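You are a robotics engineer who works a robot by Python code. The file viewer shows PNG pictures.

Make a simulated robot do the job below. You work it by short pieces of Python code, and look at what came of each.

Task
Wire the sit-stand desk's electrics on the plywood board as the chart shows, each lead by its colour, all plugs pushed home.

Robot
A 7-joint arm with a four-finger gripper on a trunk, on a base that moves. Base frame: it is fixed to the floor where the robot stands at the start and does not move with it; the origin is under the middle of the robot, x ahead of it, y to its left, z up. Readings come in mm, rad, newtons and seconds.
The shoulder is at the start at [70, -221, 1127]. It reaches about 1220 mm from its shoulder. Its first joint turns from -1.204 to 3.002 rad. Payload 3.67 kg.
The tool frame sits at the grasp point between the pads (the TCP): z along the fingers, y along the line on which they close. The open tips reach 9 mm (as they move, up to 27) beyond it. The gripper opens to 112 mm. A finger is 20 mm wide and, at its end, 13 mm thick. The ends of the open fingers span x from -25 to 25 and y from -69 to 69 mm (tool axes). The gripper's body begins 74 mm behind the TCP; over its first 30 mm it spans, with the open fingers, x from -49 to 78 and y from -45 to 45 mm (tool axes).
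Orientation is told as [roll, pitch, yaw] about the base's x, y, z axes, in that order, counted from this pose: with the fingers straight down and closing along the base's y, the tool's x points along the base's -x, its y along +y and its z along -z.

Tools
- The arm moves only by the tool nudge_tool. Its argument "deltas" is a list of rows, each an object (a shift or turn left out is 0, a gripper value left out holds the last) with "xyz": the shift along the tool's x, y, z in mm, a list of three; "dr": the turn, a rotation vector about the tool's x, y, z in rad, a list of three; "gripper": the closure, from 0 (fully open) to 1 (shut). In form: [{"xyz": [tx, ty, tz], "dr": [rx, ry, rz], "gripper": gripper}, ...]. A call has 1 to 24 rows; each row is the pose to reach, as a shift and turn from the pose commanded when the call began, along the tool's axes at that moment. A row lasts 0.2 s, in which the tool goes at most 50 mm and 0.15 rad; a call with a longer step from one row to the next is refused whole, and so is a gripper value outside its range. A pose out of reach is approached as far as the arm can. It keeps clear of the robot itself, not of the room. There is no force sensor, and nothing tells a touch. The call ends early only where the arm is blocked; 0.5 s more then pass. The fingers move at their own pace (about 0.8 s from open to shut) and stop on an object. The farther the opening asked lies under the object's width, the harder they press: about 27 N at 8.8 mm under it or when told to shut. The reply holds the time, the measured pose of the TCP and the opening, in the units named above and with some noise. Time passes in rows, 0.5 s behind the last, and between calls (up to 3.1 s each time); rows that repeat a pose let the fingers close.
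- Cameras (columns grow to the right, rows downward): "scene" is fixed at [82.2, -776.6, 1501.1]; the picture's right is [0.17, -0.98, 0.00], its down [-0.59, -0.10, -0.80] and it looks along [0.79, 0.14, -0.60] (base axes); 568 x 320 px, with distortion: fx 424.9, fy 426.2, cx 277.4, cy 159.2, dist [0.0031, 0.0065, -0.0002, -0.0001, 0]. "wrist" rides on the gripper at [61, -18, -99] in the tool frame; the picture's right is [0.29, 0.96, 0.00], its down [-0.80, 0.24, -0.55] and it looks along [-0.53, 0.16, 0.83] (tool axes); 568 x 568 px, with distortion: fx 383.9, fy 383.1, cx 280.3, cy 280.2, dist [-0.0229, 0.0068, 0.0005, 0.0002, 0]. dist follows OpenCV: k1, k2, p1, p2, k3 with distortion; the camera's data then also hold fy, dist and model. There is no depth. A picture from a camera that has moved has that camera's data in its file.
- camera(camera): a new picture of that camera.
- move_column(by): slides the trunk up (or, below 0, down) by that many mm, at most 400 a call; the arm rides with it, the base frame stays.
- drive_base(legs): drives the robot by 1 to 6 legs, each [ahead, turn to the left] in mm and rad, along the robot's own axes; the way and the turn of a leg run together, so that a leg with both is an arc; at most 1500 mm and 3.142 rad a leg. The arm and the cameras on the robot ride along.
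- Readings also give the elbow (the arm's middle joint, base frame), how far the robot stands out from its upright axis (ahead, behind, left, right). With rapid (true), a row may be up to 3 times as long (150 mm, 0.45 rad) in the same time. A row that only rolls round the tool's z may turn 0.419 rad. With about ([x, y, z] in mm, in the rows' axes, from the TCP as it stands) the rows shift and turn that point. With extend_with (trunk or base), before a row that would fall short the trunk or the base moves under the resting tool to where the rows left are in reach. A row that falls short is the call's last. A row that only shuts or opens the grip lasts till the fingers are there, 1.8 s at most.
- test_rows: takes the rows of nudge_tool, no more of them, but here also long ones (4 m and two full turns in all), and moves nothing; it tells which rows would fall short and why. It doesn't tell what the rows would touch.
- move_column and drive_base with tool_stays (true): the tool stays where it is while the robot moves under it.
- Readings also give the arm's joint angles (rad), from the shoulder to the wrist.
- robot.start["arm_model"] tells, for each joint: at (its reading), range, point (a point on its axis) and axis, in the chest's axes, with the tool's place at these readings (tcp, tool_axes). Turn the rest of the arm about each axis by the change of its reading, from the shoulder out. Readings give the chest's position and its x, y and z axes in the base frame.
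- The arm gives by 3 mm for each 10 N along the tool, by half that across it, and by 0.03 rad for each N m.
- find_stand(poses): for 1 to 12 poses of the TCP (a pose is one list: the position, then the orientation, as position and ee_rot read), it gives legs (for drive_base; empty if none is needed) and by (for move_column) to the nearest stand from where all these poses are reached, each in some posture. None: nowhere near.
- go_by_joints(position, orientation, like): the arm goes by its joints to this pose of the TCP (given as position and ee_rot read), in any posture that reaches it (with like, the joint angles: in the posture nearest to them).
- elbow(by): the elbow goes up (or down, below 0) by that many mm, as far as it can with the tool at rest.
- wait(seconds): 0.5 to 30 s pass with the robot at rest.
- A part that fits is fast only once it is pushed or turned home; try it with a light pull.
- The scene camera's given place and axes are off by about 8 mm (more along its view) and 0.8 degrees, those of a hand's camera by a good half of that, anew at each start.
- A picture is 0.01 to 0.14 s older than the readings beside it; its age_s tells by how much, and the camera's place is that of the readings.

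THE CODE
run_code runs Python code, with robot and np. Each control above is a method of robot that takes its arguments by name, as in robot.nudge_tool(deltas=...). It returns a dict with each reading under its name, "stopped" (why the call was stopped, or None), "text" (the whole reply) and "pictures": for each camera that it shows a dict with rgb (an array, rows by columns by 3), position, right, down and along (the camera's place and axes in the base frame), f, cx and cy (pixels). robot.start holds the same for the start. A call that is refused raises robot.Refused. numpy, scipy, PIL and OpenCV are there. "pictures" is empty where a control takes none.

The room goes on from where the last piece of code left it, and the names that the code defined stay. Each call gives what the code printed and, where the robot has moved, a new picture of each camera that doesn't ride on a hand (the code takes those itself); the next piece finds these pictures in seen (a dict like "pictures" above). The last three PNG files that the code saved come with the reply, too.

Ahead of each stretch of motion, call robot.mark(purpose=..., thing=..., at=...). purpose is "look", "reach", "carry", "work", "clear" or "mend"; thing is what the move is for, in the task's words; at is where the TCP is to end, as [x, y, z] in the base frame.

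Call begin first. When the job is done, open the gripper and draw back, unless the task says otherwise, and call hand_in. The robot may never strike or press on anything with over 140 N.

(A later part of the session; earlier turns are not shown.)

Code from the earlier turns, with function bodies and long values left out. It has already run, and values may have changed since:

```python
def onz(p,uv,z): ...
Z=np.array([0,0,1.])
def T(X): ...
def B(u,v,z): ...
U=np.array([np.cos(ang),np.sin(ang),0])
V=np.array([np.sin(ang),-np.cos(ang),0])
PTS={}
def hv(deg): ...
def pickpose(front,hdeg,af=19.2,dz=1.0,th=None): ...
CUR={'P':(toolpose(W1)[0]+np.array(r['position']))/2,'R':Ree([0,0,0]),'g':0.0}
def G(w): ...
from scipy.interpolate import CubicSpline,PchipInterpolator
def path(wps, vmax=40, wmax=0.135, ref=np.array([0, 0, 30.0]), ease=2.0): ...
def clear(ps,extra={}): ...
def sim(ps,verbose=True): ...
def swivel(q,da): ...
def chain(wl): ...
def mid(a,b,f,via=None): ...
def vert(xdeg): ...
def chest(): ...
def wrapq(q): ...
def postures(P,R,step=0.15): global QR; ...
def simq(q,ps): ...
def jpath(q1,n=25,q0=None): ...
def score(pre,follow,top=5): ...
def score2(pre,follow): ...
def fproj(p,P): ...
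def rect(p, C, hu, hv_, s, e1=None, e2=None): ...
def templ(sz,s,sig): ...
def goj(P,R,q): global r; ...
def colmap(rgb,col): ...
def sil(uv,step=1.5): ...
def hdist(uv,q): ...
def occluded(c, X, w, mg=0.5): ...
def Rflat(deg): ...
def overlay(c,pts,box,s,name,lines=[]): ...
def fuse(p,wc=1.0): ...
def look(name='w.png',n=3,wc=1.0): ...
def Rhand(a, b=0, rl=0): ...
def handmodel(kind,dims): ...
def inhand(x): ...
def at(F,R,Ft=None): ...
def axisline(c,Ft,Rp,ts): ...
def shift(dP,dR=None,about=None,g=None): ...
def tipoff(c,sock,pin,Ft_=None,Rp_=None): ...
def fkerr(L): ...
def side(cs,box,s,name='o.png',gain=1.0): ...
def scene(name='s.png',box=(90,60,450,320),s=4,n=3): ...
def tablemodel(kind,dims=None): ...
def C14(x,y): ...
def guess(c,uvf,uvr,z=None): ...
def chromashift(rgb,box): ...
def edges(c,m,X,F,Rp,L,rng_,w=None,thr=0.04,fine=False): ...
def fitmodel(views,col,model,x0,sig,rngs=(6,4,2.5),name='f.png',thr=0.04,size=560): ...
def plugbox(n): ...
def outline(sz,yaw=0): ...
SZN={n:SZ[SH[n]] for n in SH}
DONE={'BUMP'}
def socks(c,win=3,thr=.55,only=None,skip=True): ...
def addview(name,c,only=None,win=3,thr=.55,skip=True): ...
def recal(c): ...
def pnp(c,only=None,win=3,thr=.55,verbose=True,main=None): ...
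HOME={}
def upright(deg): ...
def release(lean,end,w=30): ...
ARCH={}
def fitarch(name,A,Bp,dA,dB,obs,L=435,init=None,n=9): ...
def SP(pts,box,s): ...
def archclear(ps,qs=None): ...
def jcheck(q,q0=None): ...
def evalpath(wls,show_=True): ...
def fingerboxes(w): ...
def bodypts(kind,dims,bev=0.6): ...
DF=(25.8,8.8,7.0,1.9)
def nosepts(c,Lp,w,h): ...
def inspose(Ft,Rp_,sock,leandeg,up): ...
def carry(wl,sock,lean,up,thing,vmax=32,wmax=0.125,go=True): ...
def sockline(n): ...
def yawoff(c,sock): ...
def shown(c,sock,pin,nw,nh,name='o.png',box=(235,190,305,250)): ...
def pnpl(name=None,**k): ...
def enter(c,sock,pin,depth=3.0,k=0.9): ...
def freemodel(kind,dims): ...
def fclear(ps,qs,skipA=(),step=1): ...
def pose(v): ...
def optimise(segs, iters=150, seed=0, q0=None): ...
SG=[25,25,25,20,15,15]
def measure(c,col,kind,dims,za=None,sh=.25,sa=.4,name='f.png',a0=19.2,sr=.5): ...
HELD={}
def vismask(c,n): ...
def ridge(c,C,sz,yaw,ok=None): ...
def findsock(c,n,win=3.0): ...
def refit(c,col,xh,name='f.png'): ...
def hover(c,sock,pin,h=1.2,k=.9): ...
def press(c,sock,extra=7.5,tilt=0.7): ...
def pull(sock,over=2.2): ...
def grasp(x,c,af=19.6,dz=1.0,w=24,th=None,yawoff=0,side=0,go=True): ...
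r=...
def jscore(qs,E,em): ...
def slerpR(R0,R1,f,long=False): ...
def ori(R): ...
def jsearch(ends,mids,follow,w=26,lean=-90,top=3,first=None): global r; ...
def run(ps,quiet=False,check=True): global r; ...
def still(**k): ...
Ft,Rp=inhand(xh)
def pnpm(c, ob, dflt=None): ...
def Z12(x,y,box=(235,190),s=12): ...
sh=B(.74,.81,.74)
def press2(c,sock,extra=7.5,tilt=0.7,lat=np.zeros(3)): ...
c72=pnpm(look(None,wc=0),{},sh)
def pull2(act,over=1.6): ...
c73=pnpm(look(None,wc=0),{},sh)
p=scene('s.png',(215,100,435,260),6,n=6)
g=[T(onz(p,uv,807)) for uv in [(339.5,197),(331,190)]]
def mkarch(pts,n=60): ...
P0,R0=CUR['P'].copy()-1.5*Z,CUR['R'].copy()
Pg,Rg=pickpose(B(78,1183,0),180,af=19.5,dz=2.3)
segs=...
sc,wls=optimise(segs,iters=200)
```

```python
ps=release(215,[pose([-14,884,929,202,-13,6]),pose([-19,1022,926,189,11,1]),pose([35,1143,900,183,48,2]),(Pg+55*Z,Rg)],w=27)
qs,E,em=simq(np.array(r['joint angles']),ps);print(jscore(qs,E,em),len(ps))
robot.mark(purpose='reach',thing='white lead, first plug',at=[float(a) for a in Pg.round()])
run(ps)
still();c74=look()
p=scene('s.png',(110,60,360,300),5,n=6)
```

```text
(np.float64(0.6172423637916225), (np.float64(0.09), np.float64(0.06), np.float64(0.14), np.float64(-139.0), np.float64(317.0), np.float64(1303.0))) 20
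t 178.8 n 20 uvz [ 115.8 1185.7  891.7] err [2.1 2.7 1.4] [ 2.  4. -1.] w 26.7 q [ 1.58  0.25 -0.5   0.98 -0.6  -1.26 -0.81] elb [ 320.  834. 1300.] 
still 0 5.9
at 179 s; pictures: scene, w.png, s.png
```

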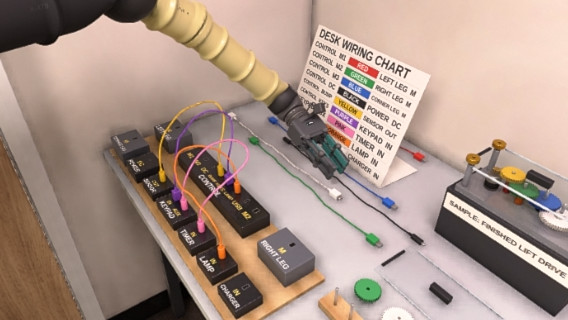

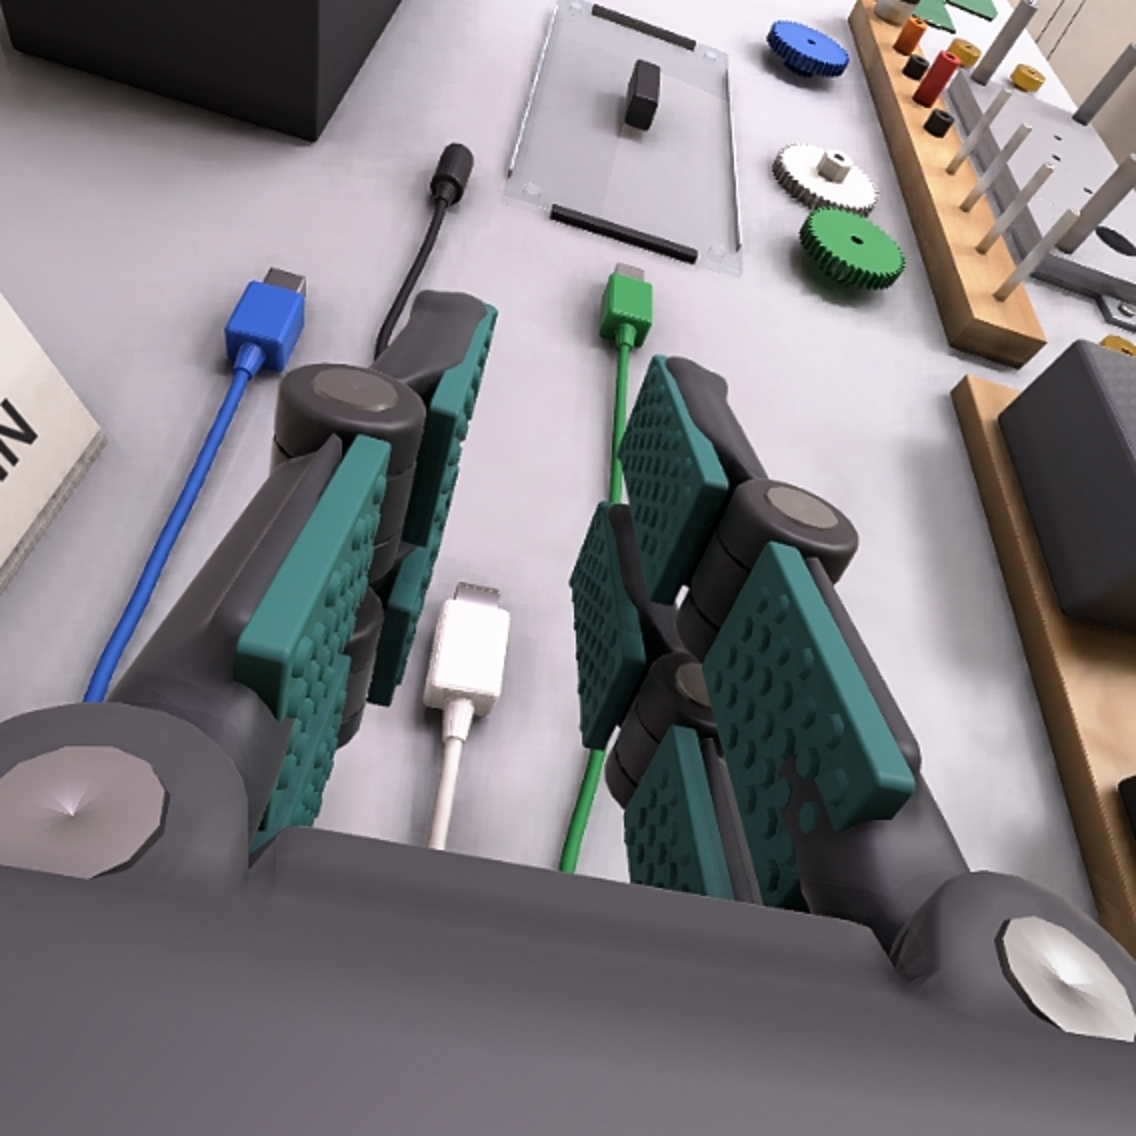

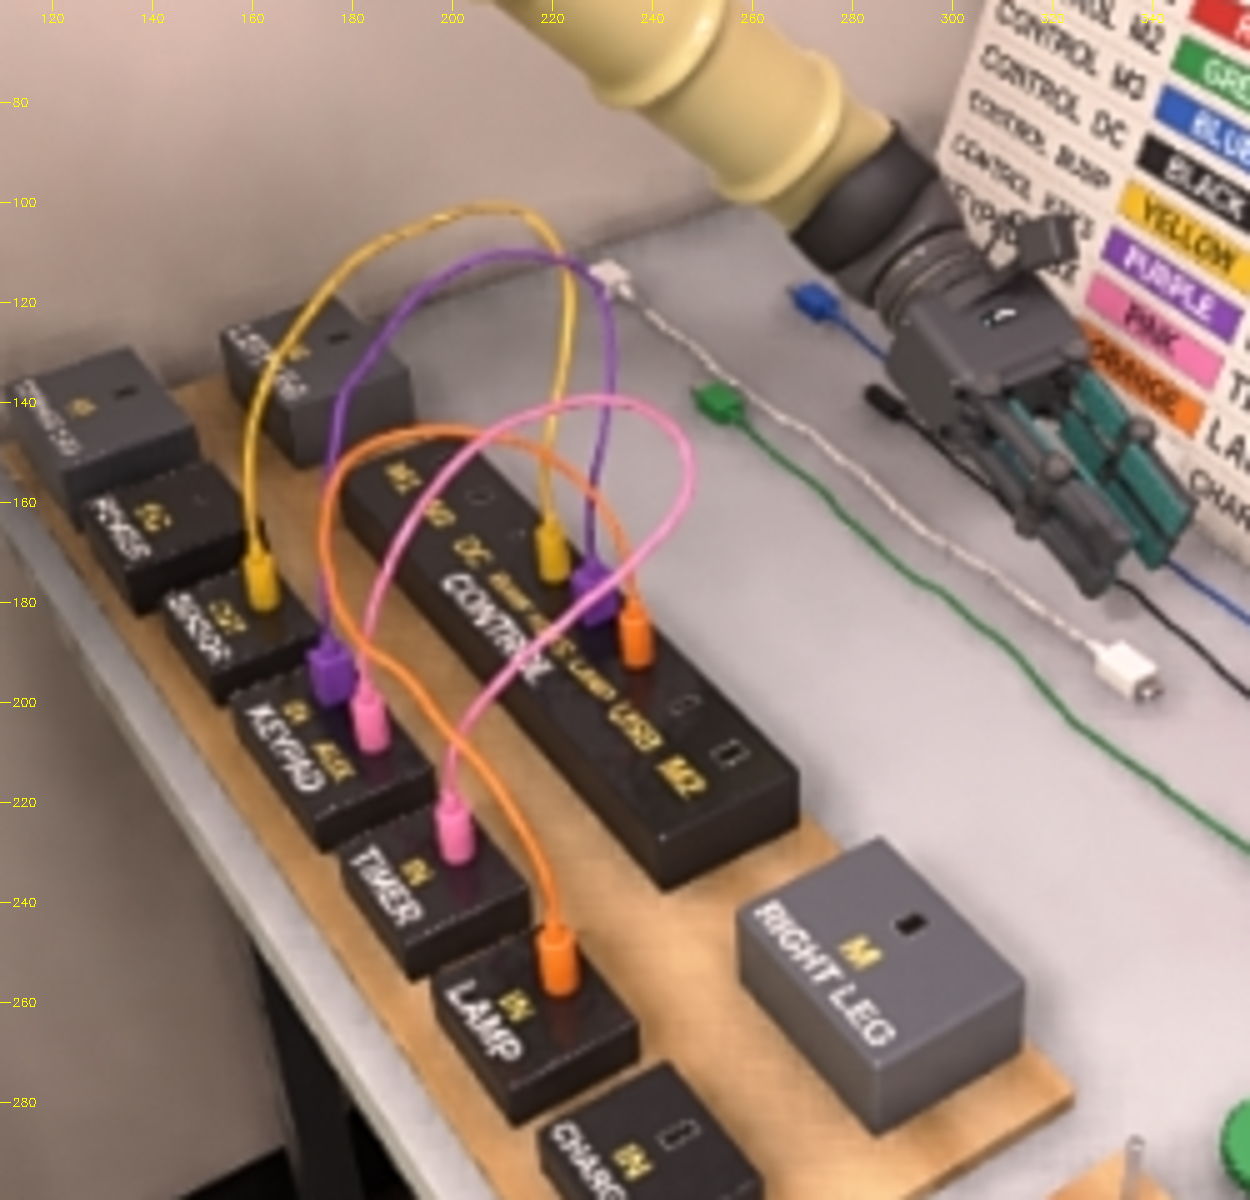

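```python
S5=lambda pts,o=(110,60),s=5:[((a+.5)/s-.5+o[0],(b+.5)/s-.5+o[1]) for a,b in pts]
fitarch('orange',PTS['CLAMP']+35*Z,PTS['LAMP']+35*Z,Z,Z,[(p,S5([(625,550),(597,497),(550,458),(490,434),(430,429),(370,442),(335,475),(324,530),(332,600),(360,648),(410,680),(450,735),(500,800),(545,880)]))],init=[B(235,965,960),B(270,910,990),B(240,840,990),B(160,830,950),B(90,840,930)])
g=guess(c74,(474,618),(462,700));print(np.round(g,1))
x=fitmodel([(c74,None)],'white',tablemodel('f',DF),[g[0],g[1],807,g[3]],[6,6,.05,8],rngs=(7,4,2.5))
```

```text
orange [[199.0, 968.0, 882.0], [202.0, 964.0, 921.0], [209.0, 948.0, 956.0], [217.0, 921.0, 983.0], [217.0, 886.0, 1001.0], [204.0, 851.0, 1010.0], [178.0, 824.0, 1007.0], [143.0, 812.0, 993.0], [111.0, 817.0, 973.0], [84.0, 831.0, 948.0], [64.0, 842.0, 915.0], [55.0, 845.0, 878.0]] cost 29.1
[  82.3 1185.3  806.5  177.8]
fit [  81.34 1185.56  807.01  178.67] n [98] med px 0.36
at 179 s; pictures: f.png
```

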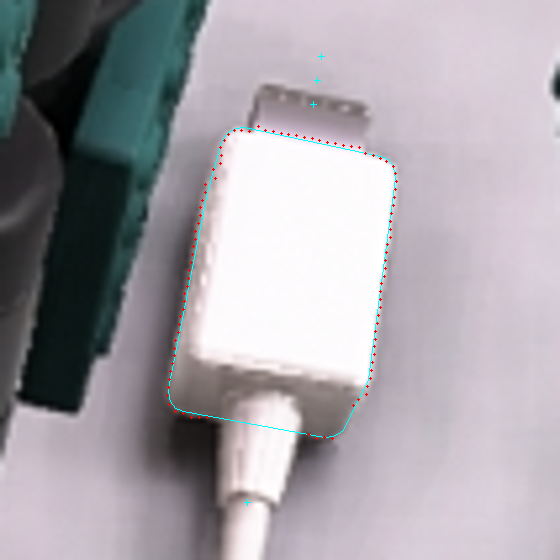

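```python
def grasp2(x,c,col,kind,dims,af=19.8,dz=2.3,w=26,yo=0,stop=11,za=None):
    Pg,Rg=pickpose(B(x[0],x[1],0),x[3]+yo,af=af,dz=dz);e=(c['Pt']-CUR['P'])*[1,1,0]
    ps=path([(Pg-.6*e+26*Z,Rg,G(w)),(Pg-.6*e+stop*Z,Rg,G(w))],vmax=20);clear(ps);run(ps)
    still();c2=look(None);x2=fitmodel([(c2,c2['w'])],col,tablemodel(kind,dims),x,[2,2,.05,1.5],rngs=(5,3,2.5))
    Pn,_=pickpose(B(x2[0],x2[1],0),x[3]+yo,af=af,dz=dz);d=Pn-c2['Pt'];print('left to go',T(d).round(2))
    return c2,x2,d
def finish(d,k=.8,zx=0):
    dxy=d*[1,1,0]*k;h=-d[2]+zx
    run([shift(dxy*.7-h*.45*Z),shift(dxy-h*.85*Z),shift(dxy-h*Z),shift(dxy-h*Z,g=1.0)])
c75,x2,d=grasp2(x,c74,'white','f',DF)
```

```text
rows 5 clear {'table': (13.3, 4)}
t 180.3 n 5 uvz [ 118.2 1187.2  848.2] err [1.7 3.8 1.9] [-0.  1. -2.] w 25.9 q [ 1.5   0.25 -0.48  0.9  -0.59 -1.26 -0.8 ] elb [ 317.  834. 1261.] 
still 3 1.8
fit [  81.4  1185.51  807.02  178.7 ] n [108] med px 0.24
left to go [ -0.25  -1.17 -12.34]
at 180 s; pictures: scene, f.png
```

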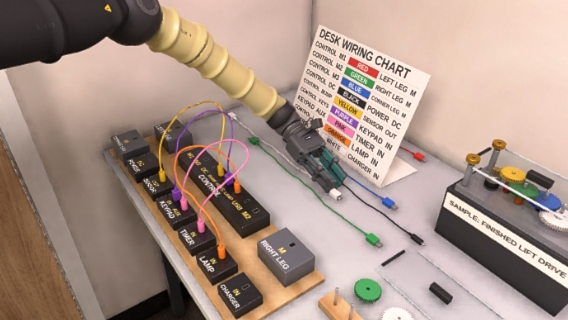

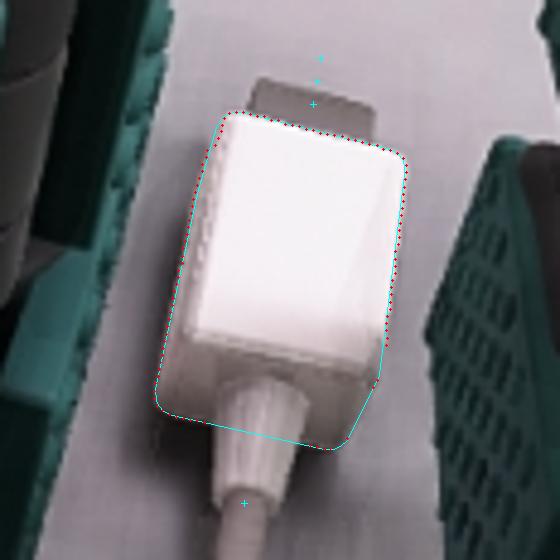

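```python
finish(d,zx=-.7)
still();c76=look(); HELD.update(kind='f',dims=DF,nose=(8,6,2.25)); xh=measure(c76,'white','f',DF); Ft,Rp=inhand(xh)
wl=[shift(45*Z)[:2],pose([85,1120,891,180,14,0]),pose([135,1040,881,180,-20,3])]
ps=carry(wl,'USB',180,14,'white plug',go=False)
```

```text
t 181.5 n 4 uvz [ 116.9 1184.5  838.1] err [0.6 2.  3.4] [-1.  0.  3.] w 18.1 q [ 1.48  0.26 -0.48  0.89 -0.59 -1.26 -0.79] elb [ 312.  832. 1252.] 
still 0 2.0
prior h,a 3.36 21.04
fit [19.78  3.38 -0.4  21.05 -0.06 -0.05] n [79] med px 0.11
rows 17 clear {'ctl': (16.2, 16), 'pCLAMP': (29.7, 16)}
arches {'yellow': (17, 0, 'forearm'), 'purple': (11, 0, 'forearm'), 'pink': (-2, 17, 'fingers'), 'orange': (37, 18, 'fingers')}
margins [0.32 0.65 2.07 0.58 2.26 0.75 1.72] j6min 0.26 dq 0.11 err 0.000 elbow u -150.0 321.0 end [ 2.58  1.05 -0.4   1.93 -0.54 -0.26 -1.26]
at 182 s; pictures: scene, w.png, f.png
```

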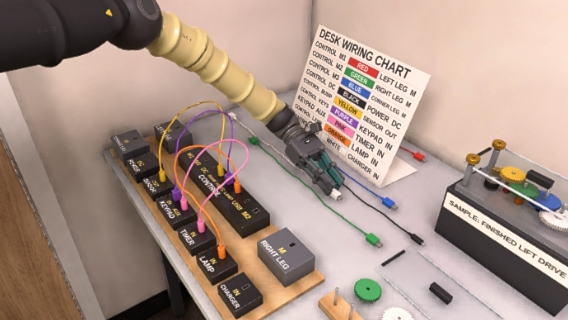

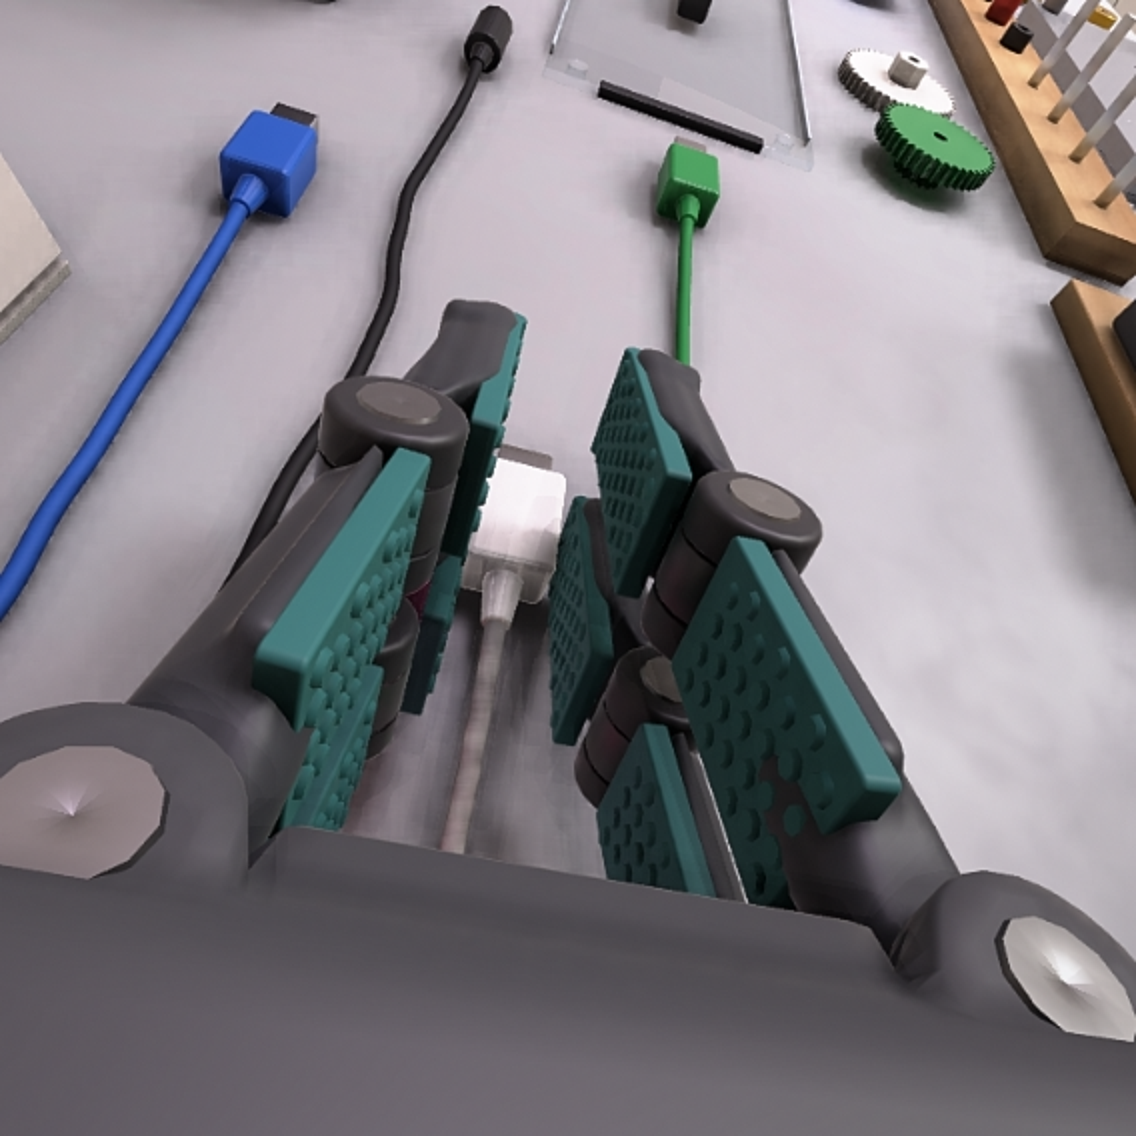

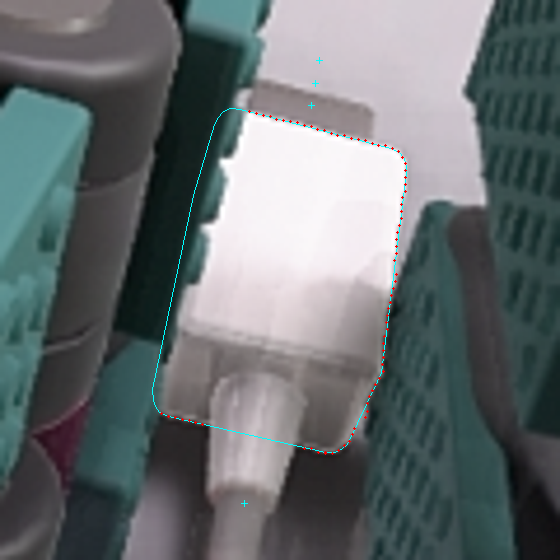

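```python
ps=carry(wl,'USB',180,14,'white lead, first plug to CONTROL USB')
still();c77=pnp(look(),main='USB')
xh2=fitmodel([(c77,c77['w'])],'white',handmodel('f',DF),xh,[.4,.2,.6,.4,1.5,.5],rngs=(4,2.5),name='f.png',thr=.02)
tipoff(c77,'USB',8);tipoff(c77,'USB',8,*inhand(xh2));yawoff(c77,'USB')
shown(c77,'USB',8,6,2.25)
```

```text
rows 17 clear {'ctl': (16.2, 16), 'pCLAMP': (29.7, 16)}
arches {'yellow': (17, 0, 'forearm'), 'purple': (11, 0, 'forearm'), 'pink': (-2, 17, 'fingers'), 'orange': (37, 18, 'fingers')}
margins [0.32 0.65 2.07 0.58 2.26 0.75 1.72] j6min 0.26 dq 0.11 err 0.000 elbow u -150.0 321.0 end [ 2.58  1.05 -0.4   1.93 -0.54 -0.26 -1.26]
t 185.9 n 20 uvz [130.9 970.8 897.7] err [1.7 3.  0.2] [ 2. -0.  8.] w 18.1 q [ 2.59  1.05 -0.39  1.92 -0.56 -0.27 -1.24] elb [-145.  813. 1515.] 
still 5 32.7
pnp shift [-2.14  1.46 -0.47] [-0.1 -0.1 -0.3] {'M2': [0.4, -0.2], 'USB': [-0.0, 0.0]}
fit [19.84  3.4  -0.33 21.06  0.15 -0.08] n [79] med px 0.12
tip [-0.96  3.38  5.83] axis [ 0.    -0.002 -1.   ]
tip [-0.98  3.28  5.77] axis [ 0.    -0.005 -1.   ]
yaw off -0.6
at 186 s; pictures: scene, w.png, f.png, o.png
```

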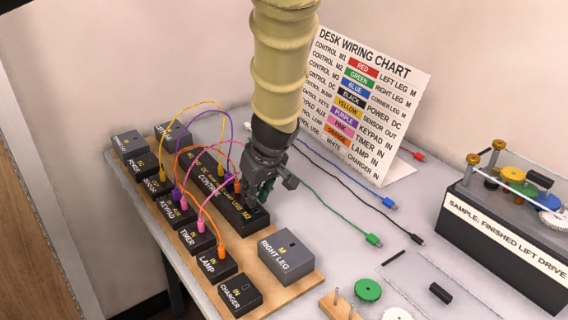

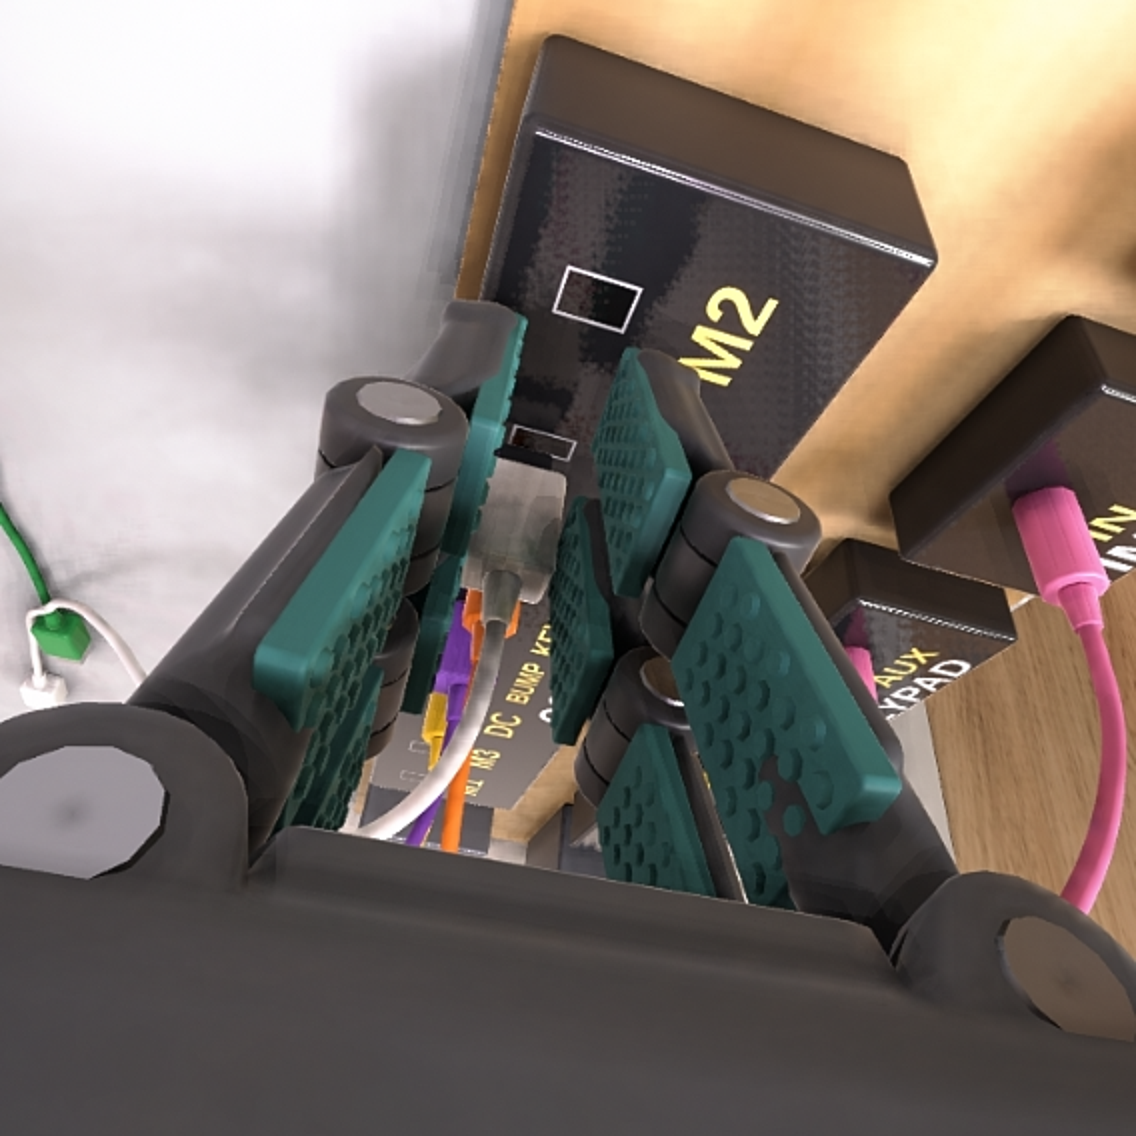

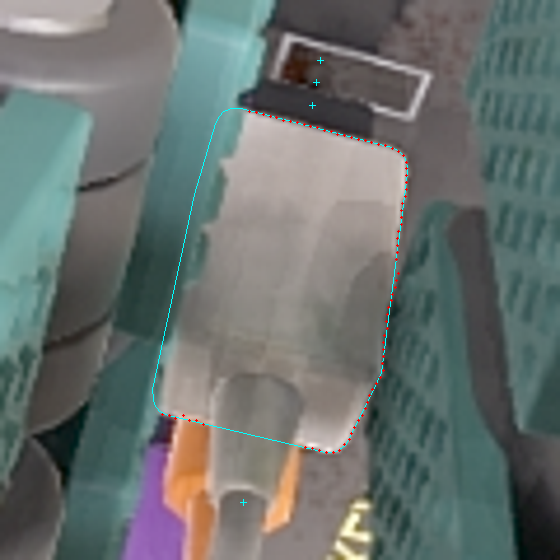

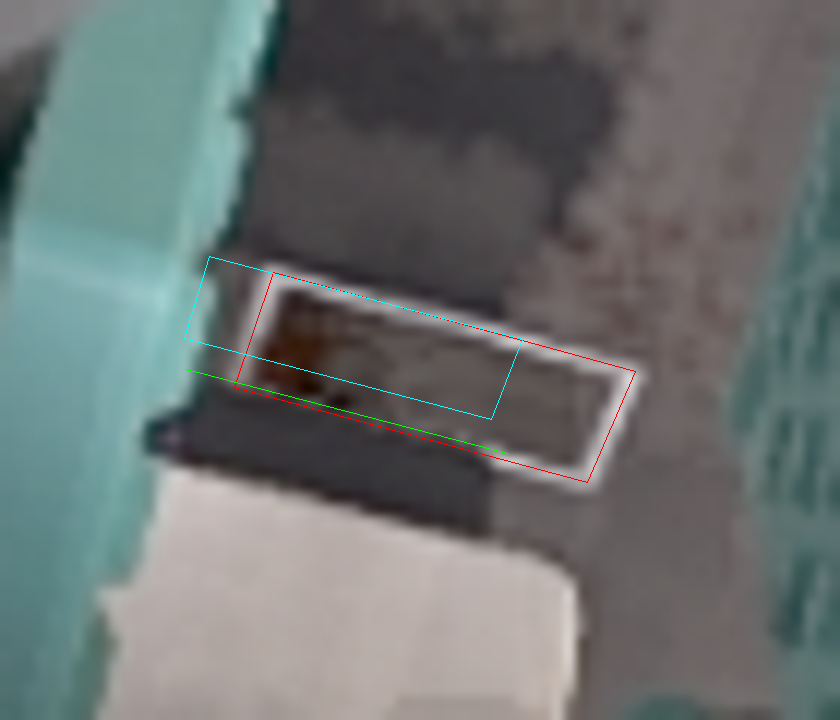

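```python
xh=xh2;Ft,Rp=inhand(xh)
robot.mark(purpose='work',thing='white plug into CONTROL USB',at=[float(a) for a in inspose(Ft,Rp,PTS['USB'],180,0)[0].round()])
c77=pnp(look(None),main='USB')
c78,X=hover(c77,'USB',8,h=1.4,k=.85)
still();c78=pnp(look(None),main='USB');tipoff(c78,'USB',8);yawoff(c78,'USB')
shown(c78,'USB',8,6,2.25)
```

```text
pnp shift [-2.14  1.45 -0.47] [-0.1 -0.1 -0.3] {'M2': [0.3, -0.2], 'USB': [-0.0, 0.0]}
tip [-0.98  3.27  5.78] axis [ 0.    -0.005 -1.   ]
t 187.1 n 2 uvz [130.7 968.1 894.2] err [0.6 3.1 1.1] [3. 3. 6.] w 18.1 q [ 2.58  1.05 -0.39  1.93 -0.56 -0.26 -1.23] elb [-144.  814. 1517.] 
pnp shift [-0.94  0.86 -0.51] [-0.1 -0.2 -0.2] {'M2': [0.2, -0.0], 'USB': [-0.0, -0.0]}
tip [-0.15 -0.07  1.69] axis [ 0.002 -0.006 -1.   ]
still 0 1.6
pnp shift [-0.94  0.86 -0.51] [-0.1 -0.2 -0.2] {'M2': [0.2, -0.0], 'USB': [-0.0, -0.0]}
tip [-0.15 -0.07  1.69] axis [ 0.002 -0.006 -1.   ]
yaw off -0.61
at 187 s; pictures: scene, o.png
```

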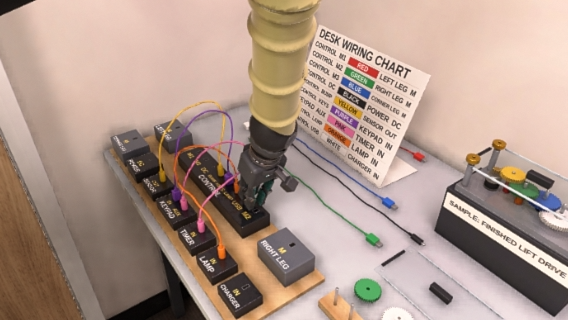

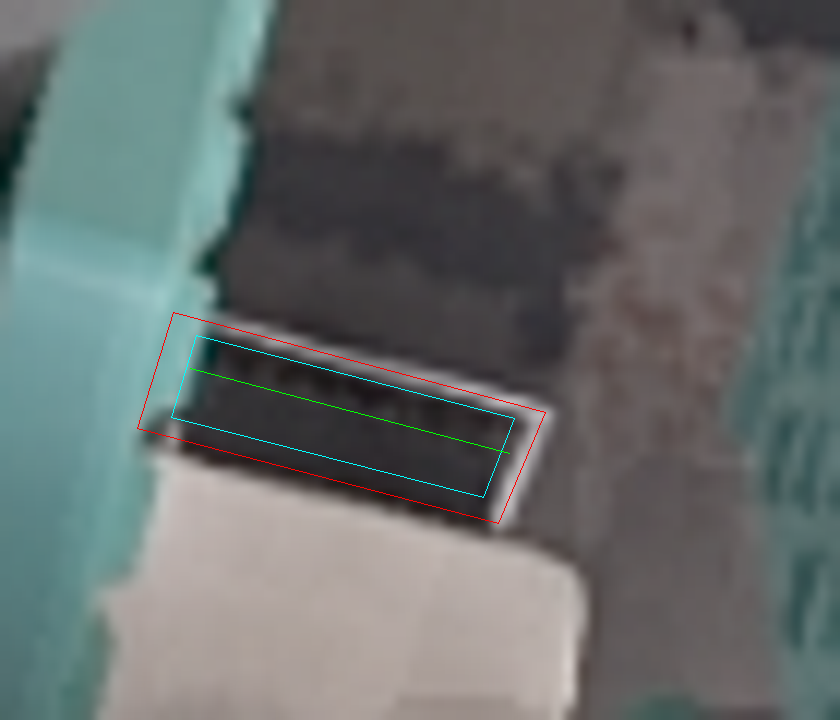

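```python
c79,X=enter(c78,'USB',8,depth=4.0,k=0.7)
side([c78,c79],(225,170,325,320),6,gain=1.4)
```

```text
tip [-0.15 -0.07  1.69] axis [ 0.002 -0.006 -1.   ]
t 187.9 n 2 uvz [128.7 967.7 892.7] err [-1.5  2.7  5.3] [-3. -0.  3.] w 18.1 q [ 2.57  1.06 -0.39  1.93 -0.56 -0.26 -1.24] elb [-146.  818. 1514.] 
pnp shift [-0.05 -0.69  0.04] [ 0.2 -0.  -0. ] {'M2': [0.1, 0.0]}
tip [-0.18 -1.08  0.94] axis [ 0.001 -0.002 -1.   ]
at 188 s; pictures: scene, o.png
```

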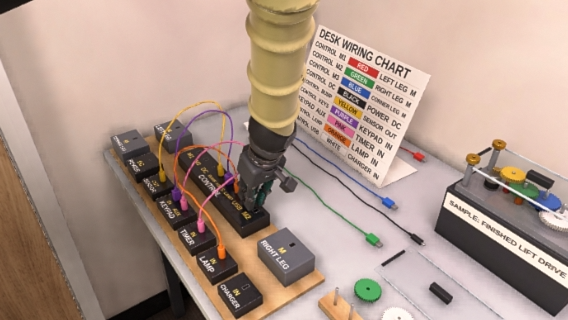

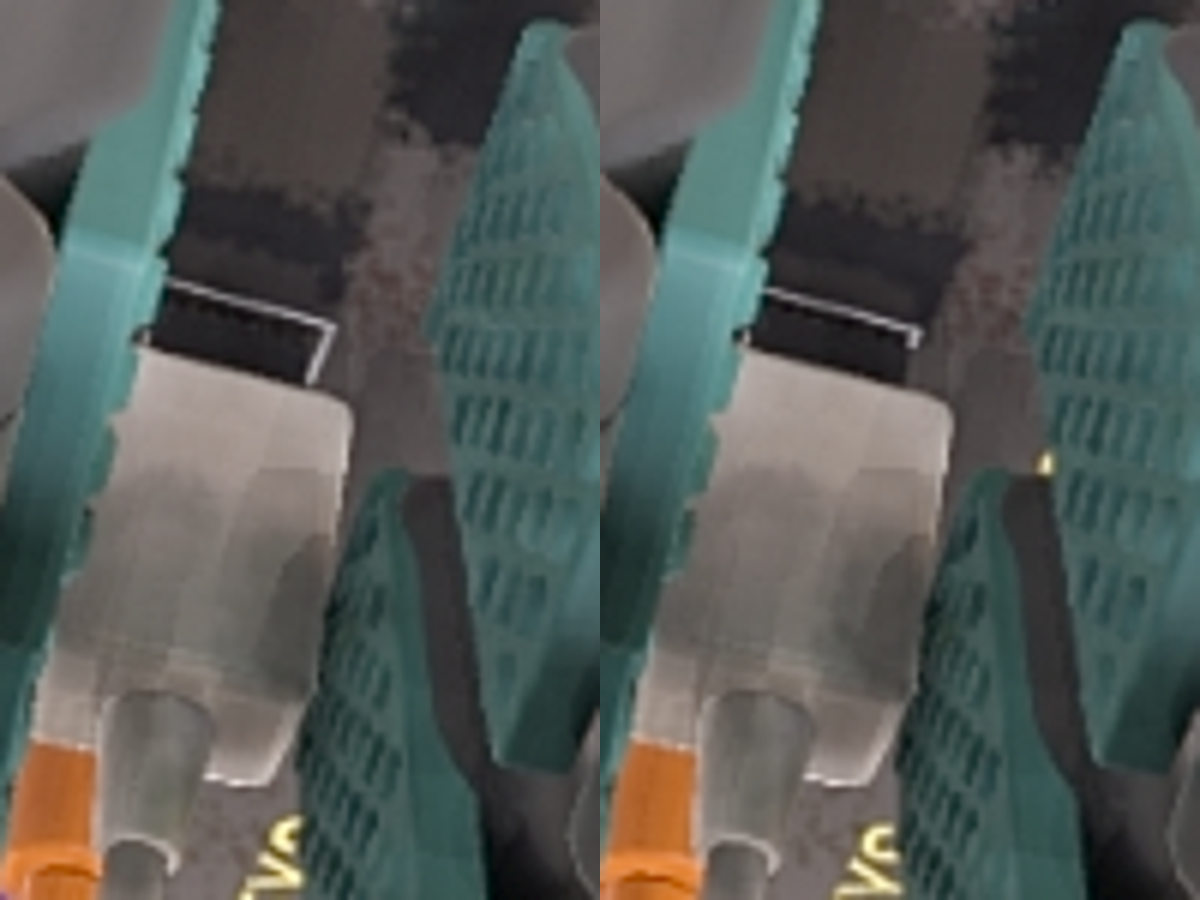

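```python
run([shift(2.8*Z+0.6*V),shift(2.8*Z+1.2*V)])
still();c80=pnpl();tipoff(c80,'USB',8)
side([c78,c79,c80],(235,190,315,280),6,gain=1.4)
```

```text
t 188.6 n 2 uvz [129.  968.5 893.4] err [-1.2  2.3  3.2] [ 3. -0.  6.] w 18.1 q [ 2.58  1.05 -0.39  1.93 -0.56 -0.27 -1.24] elb [-144.  817. 1511.] 
still 0 2.5
pnp shift [-0.27 -0.72  0.04] [ 0.1  0.  -0. ] {'M2': [0.1, -0.0], 'USB': [-0.0, 0.1]}
tip [-0.1  -0.1   1.31] axis [-0.001 -0.006 -1.   ]
at 189 s; pictures: scene, o.png
```

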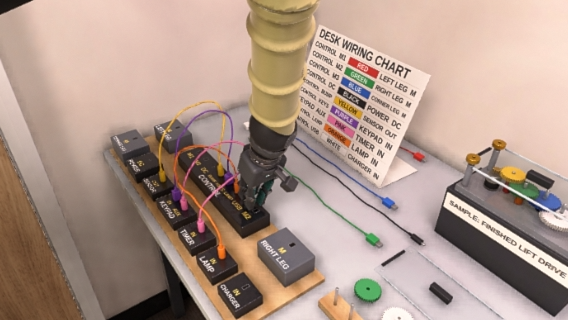

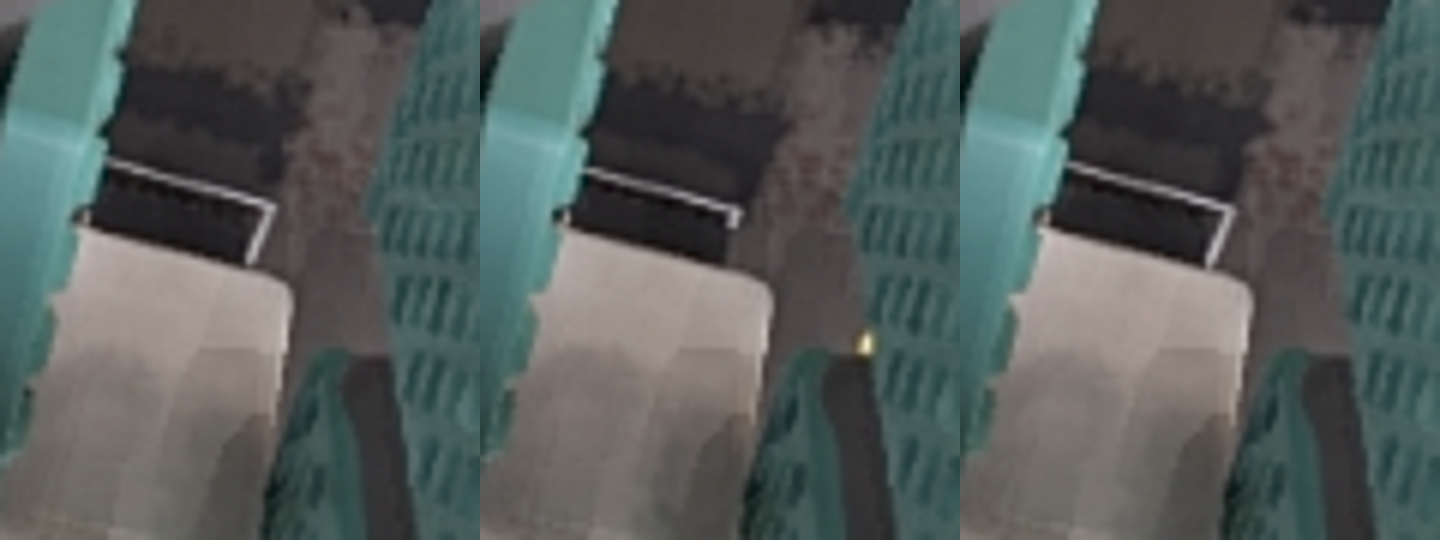

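```python
c80b=pnp(look(None,n=10,wc=0))
def zoom(c,box=(240,200,295,245),s=20,hi=110,name='o.png',lines=[]):
    cc=dict(c);cc['rgb']=np.clip(255*(c['rgb']/hi)**.7,0,255).astype('uint8');overlay(cc,[],box,s,name,lines=lines)
zoom(c80b)
zoom(c80b,name='f.png',lines=[sockline('USB'),nosepts(c80b,8,6,2.25)[:2],nosepts(c80b,0,6,2.25)[:2]])
print(SZN)
for k in ['c28','c29','c30','c31','c36','c37','c38','c39']:
    if k in globals(): print(k,T(globals()[k]['Pt']).round(1),T(globals()[k]['cmd'][0]).round(1))
```

```text
pnp shift [-0.27 -0.71  0.04] [ 0.1  0.  -0. ] {'M2': [0.1, -0.0], 'USB': [-0.0, 0.1]}
{'M1': (4.97, 6.87), 'M2': (4.97, 6.87), 'M3': (4.97, 6.87), 'LLEG': (4.97, 6.87), 'RLEG': (4.97, 6.87), 'CORNER': (4.97, 6.87), 'USB': (3.2, 7.0), 'CHARGER': (3.2, 7.0), 'KEYS': (3.16, 6.95), 'KIN': (3.16, 6.95), 'BUMP': (2.58,), 'SENSOR': (2.58,), 'AUX': (2.58,), 'TIMER': (2.58,), 'DC': (3.5,), 'POWER': (3.5,), 'CLAMP': (3.5,), 'LAMP': (3.5,)}
c28 [211.5 968.3 893.4] [212.4 968.8 893.5]
c29 [211.8 968.3 890.3] [212.4 968.8 889.2]
c30 [211.7 968.4 887.8] [212.4 968.8 883.2]
c31 [211.6 968.4 883.4] [212.4 968.8 874.9]
c36 [271.8 816.  886.5] [269.8 814.4 885.8]
c37 [269.4 814.3 882.6] [267.8 813.2 881.4]
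c38 [269.3 814.8 877.6] [267.9 813.4 874.8]
c39 [269.7 813.5 872.1] [267.8 813.8 865. ]
at 189 s; pictures: o.png, f.png
```

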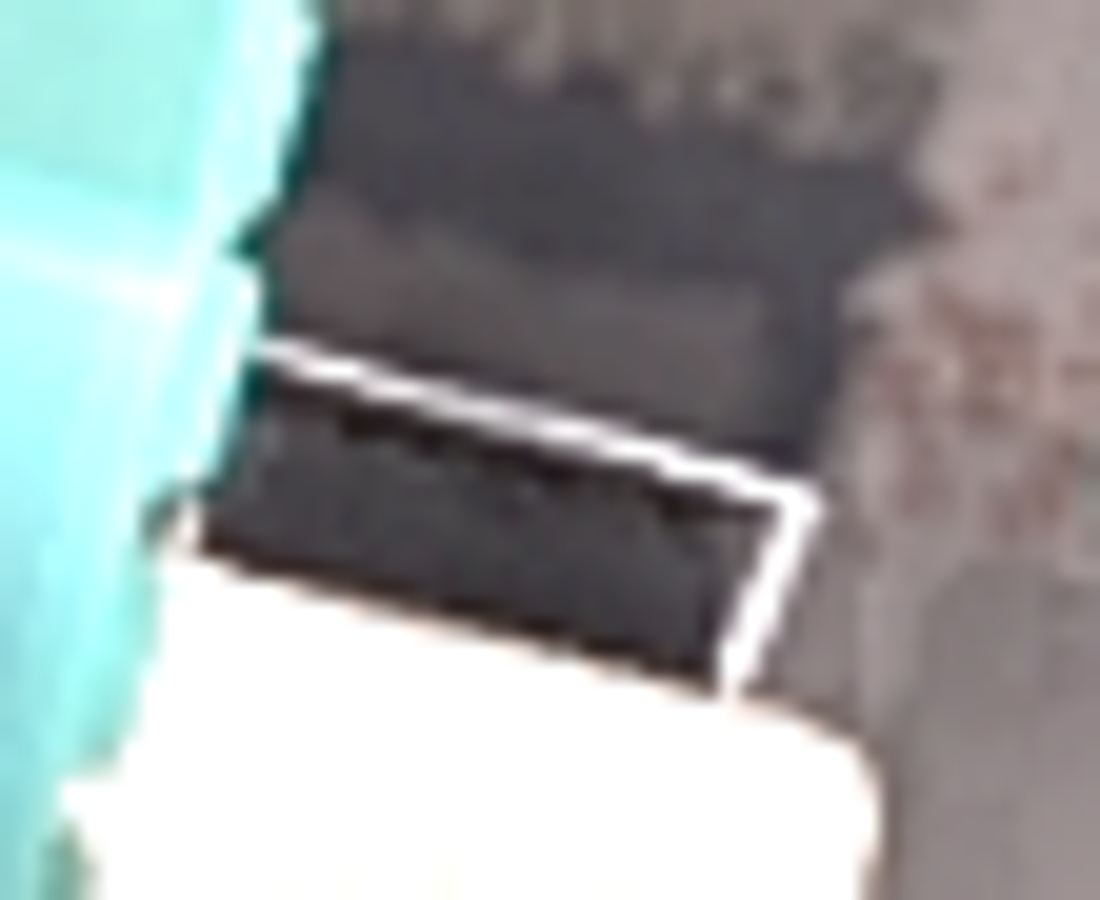

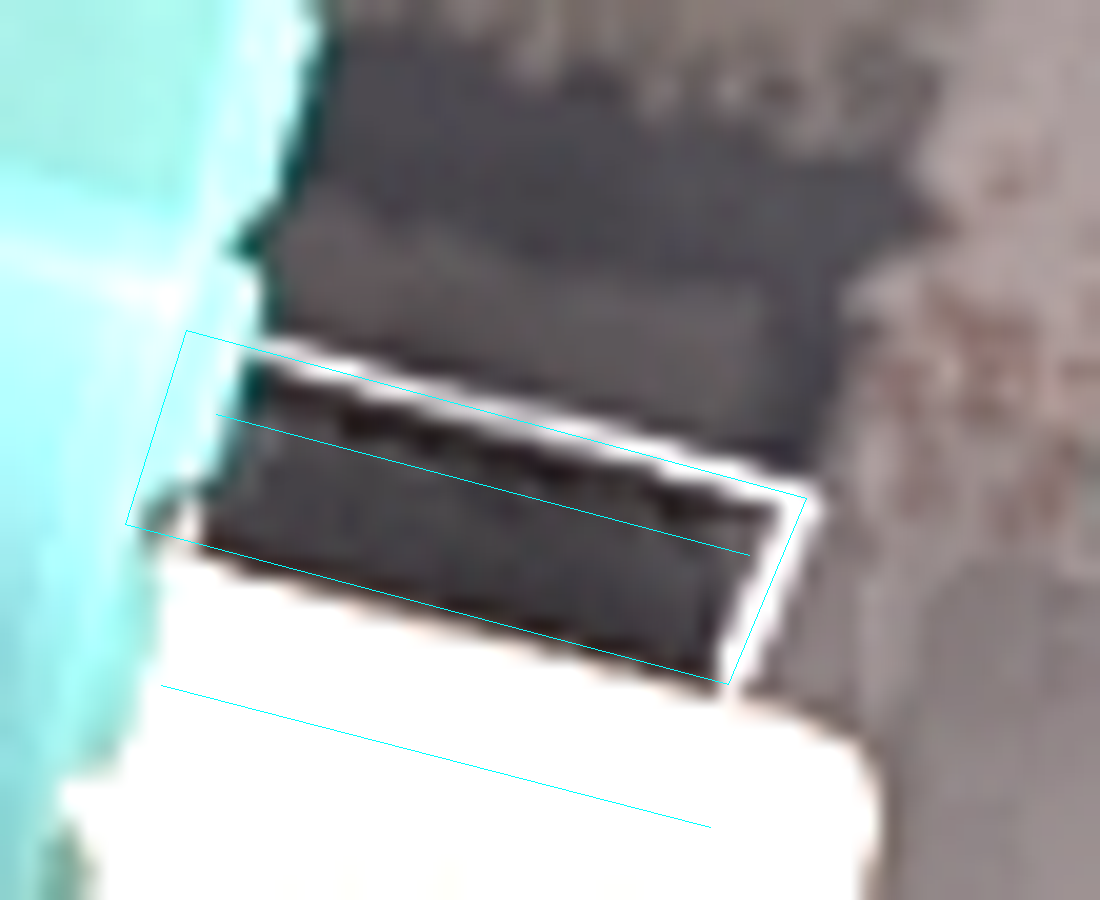

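```python
run([shift(-0.6*U+.3*Z),shift(-1.1*U),shift(-1.1*U-2*Z+.3*V)])
still();c81=pnpl();tipoff(c81,'USB',8)
side([c79,c80,c81],(235,190,315,280),6,gain=1.6)
```

```text
t 189.5 n 3 uvz [128.4 970.8 892.8] err [-0.7  4.3  4.6] [3. 5. 7.] w 18.1 q [ 2.58  1.06 -0.38  1.92 -0.56 -0.27 -1.24] elb [-148.  812. 1510.] 
still 5 14.6
pnp shift [-0.85 -1.34 -0.25] [ 0.2 -0.2 -0.2] {'M2': [0.2, 0.2], 'USB': [-0.1, -0.3]}
tip [-0.73  0.77  1.05] axis [ 0.003 -0.007 -1.   ]
at 190 s; pictures: scene, o.png
```

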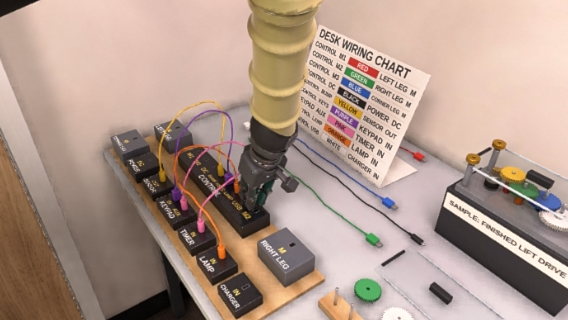

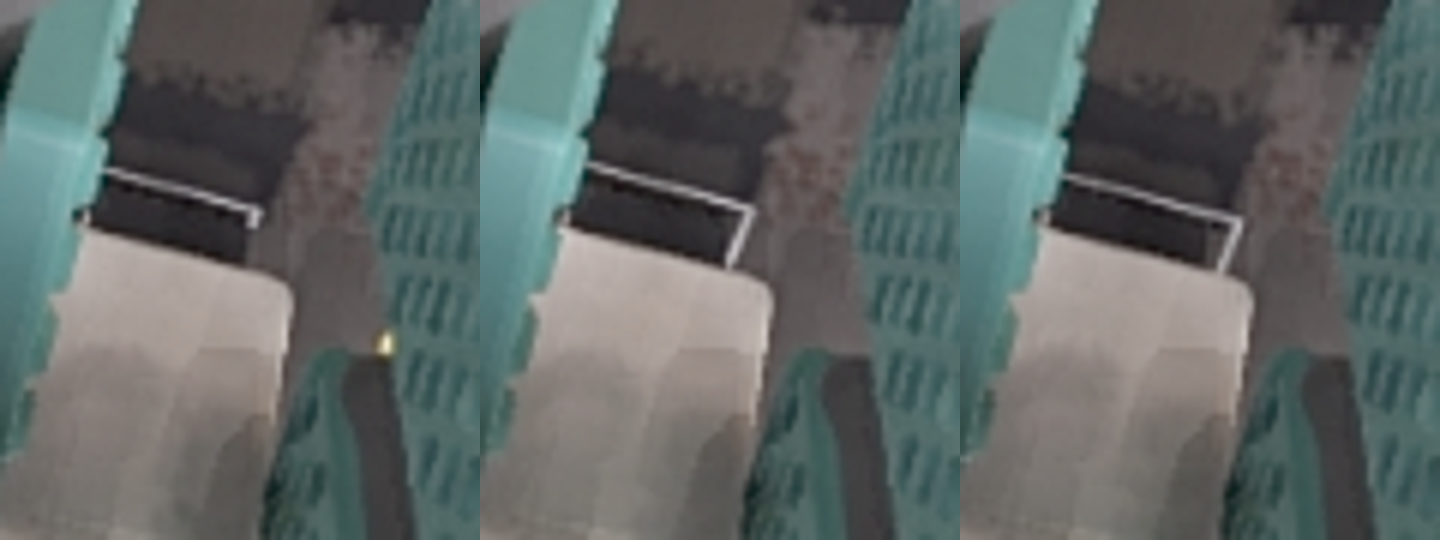

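```python
run([shift(-0.5*V-0.2*U+.5*Z),shift(-1.0*V-0.35*U+.5*Z)])
still();c82=pnpl();tipoff(c82,'USB',8)
side([c80,c81,c82],(235,190,315,280),6,gain=1.6)
```

```text
t 190.2 n 2 uvz [128.3 970.3 892.6] err [-0.4  4.8  3.9] [-2.  5.  4.] w 18.1 q [ 2.58  1.06 -0.39  1.92 -0.56 -0.26 -1.24] elb [-148.  812. 1510.] 
still 3 4.2
pnp shift [-0.98 -1.55 -0.1 ] [ 0.2 -0.1 -0.1] {'M2': [0.2, 0.1], 'USB': [-0.1, -0.1]}
tip [-0.61  0.41  0.59] axis [ 0.004 -0.002 -1.   ]
at 190 s; pictures: scene, o.png
```

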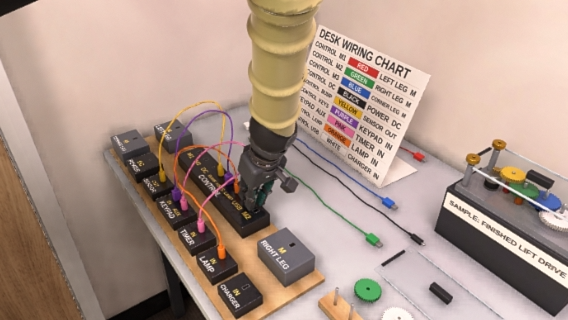

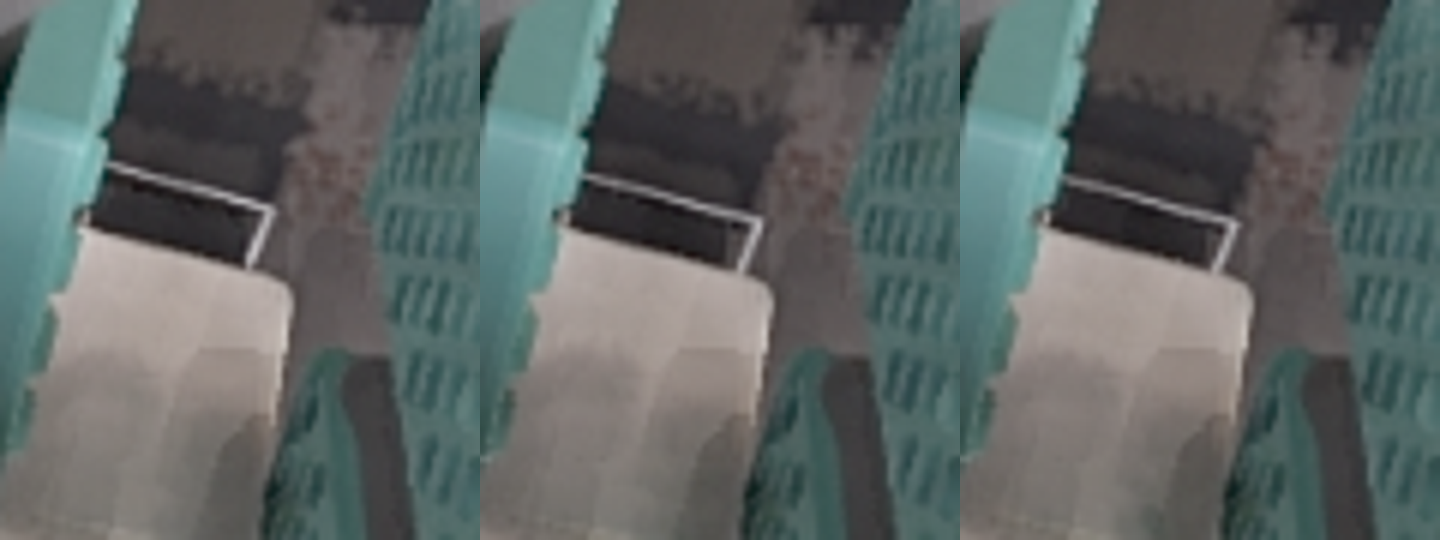

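```python
run([shift(-0.5*V-0.15*U-.6*Z),shift(-0.6*V-0.2*U-2.5*Z)])
still();c83=pnpl();tipoff(c83,'USB',8)
side([c81,c82,c83],(235,190,315,280),6,gain=1.6)
```

```text
t 191.0 n 2 uvz [129.7 967.  891.1] err [1.2 2.1 4.9] [-2. 12.  4.] w 18.1 q [ 2.58  1.07 -0.39  1.92 -0.56 -0.26 -1.24] elb [-151.  816. 1509.] 
still 1 5.1
pnp shift [-1.08 -0.32 -0.66] [ 0.  -0.1 -0.2] {'M2': [0.2, -0.1], 'USB': [-0.2, -0.0]}
tip [-0.09 -0.47 -0.96] axis [ 0.01  -0.002 -1.   ]
at 191 s; pictures: scene, o.png
```

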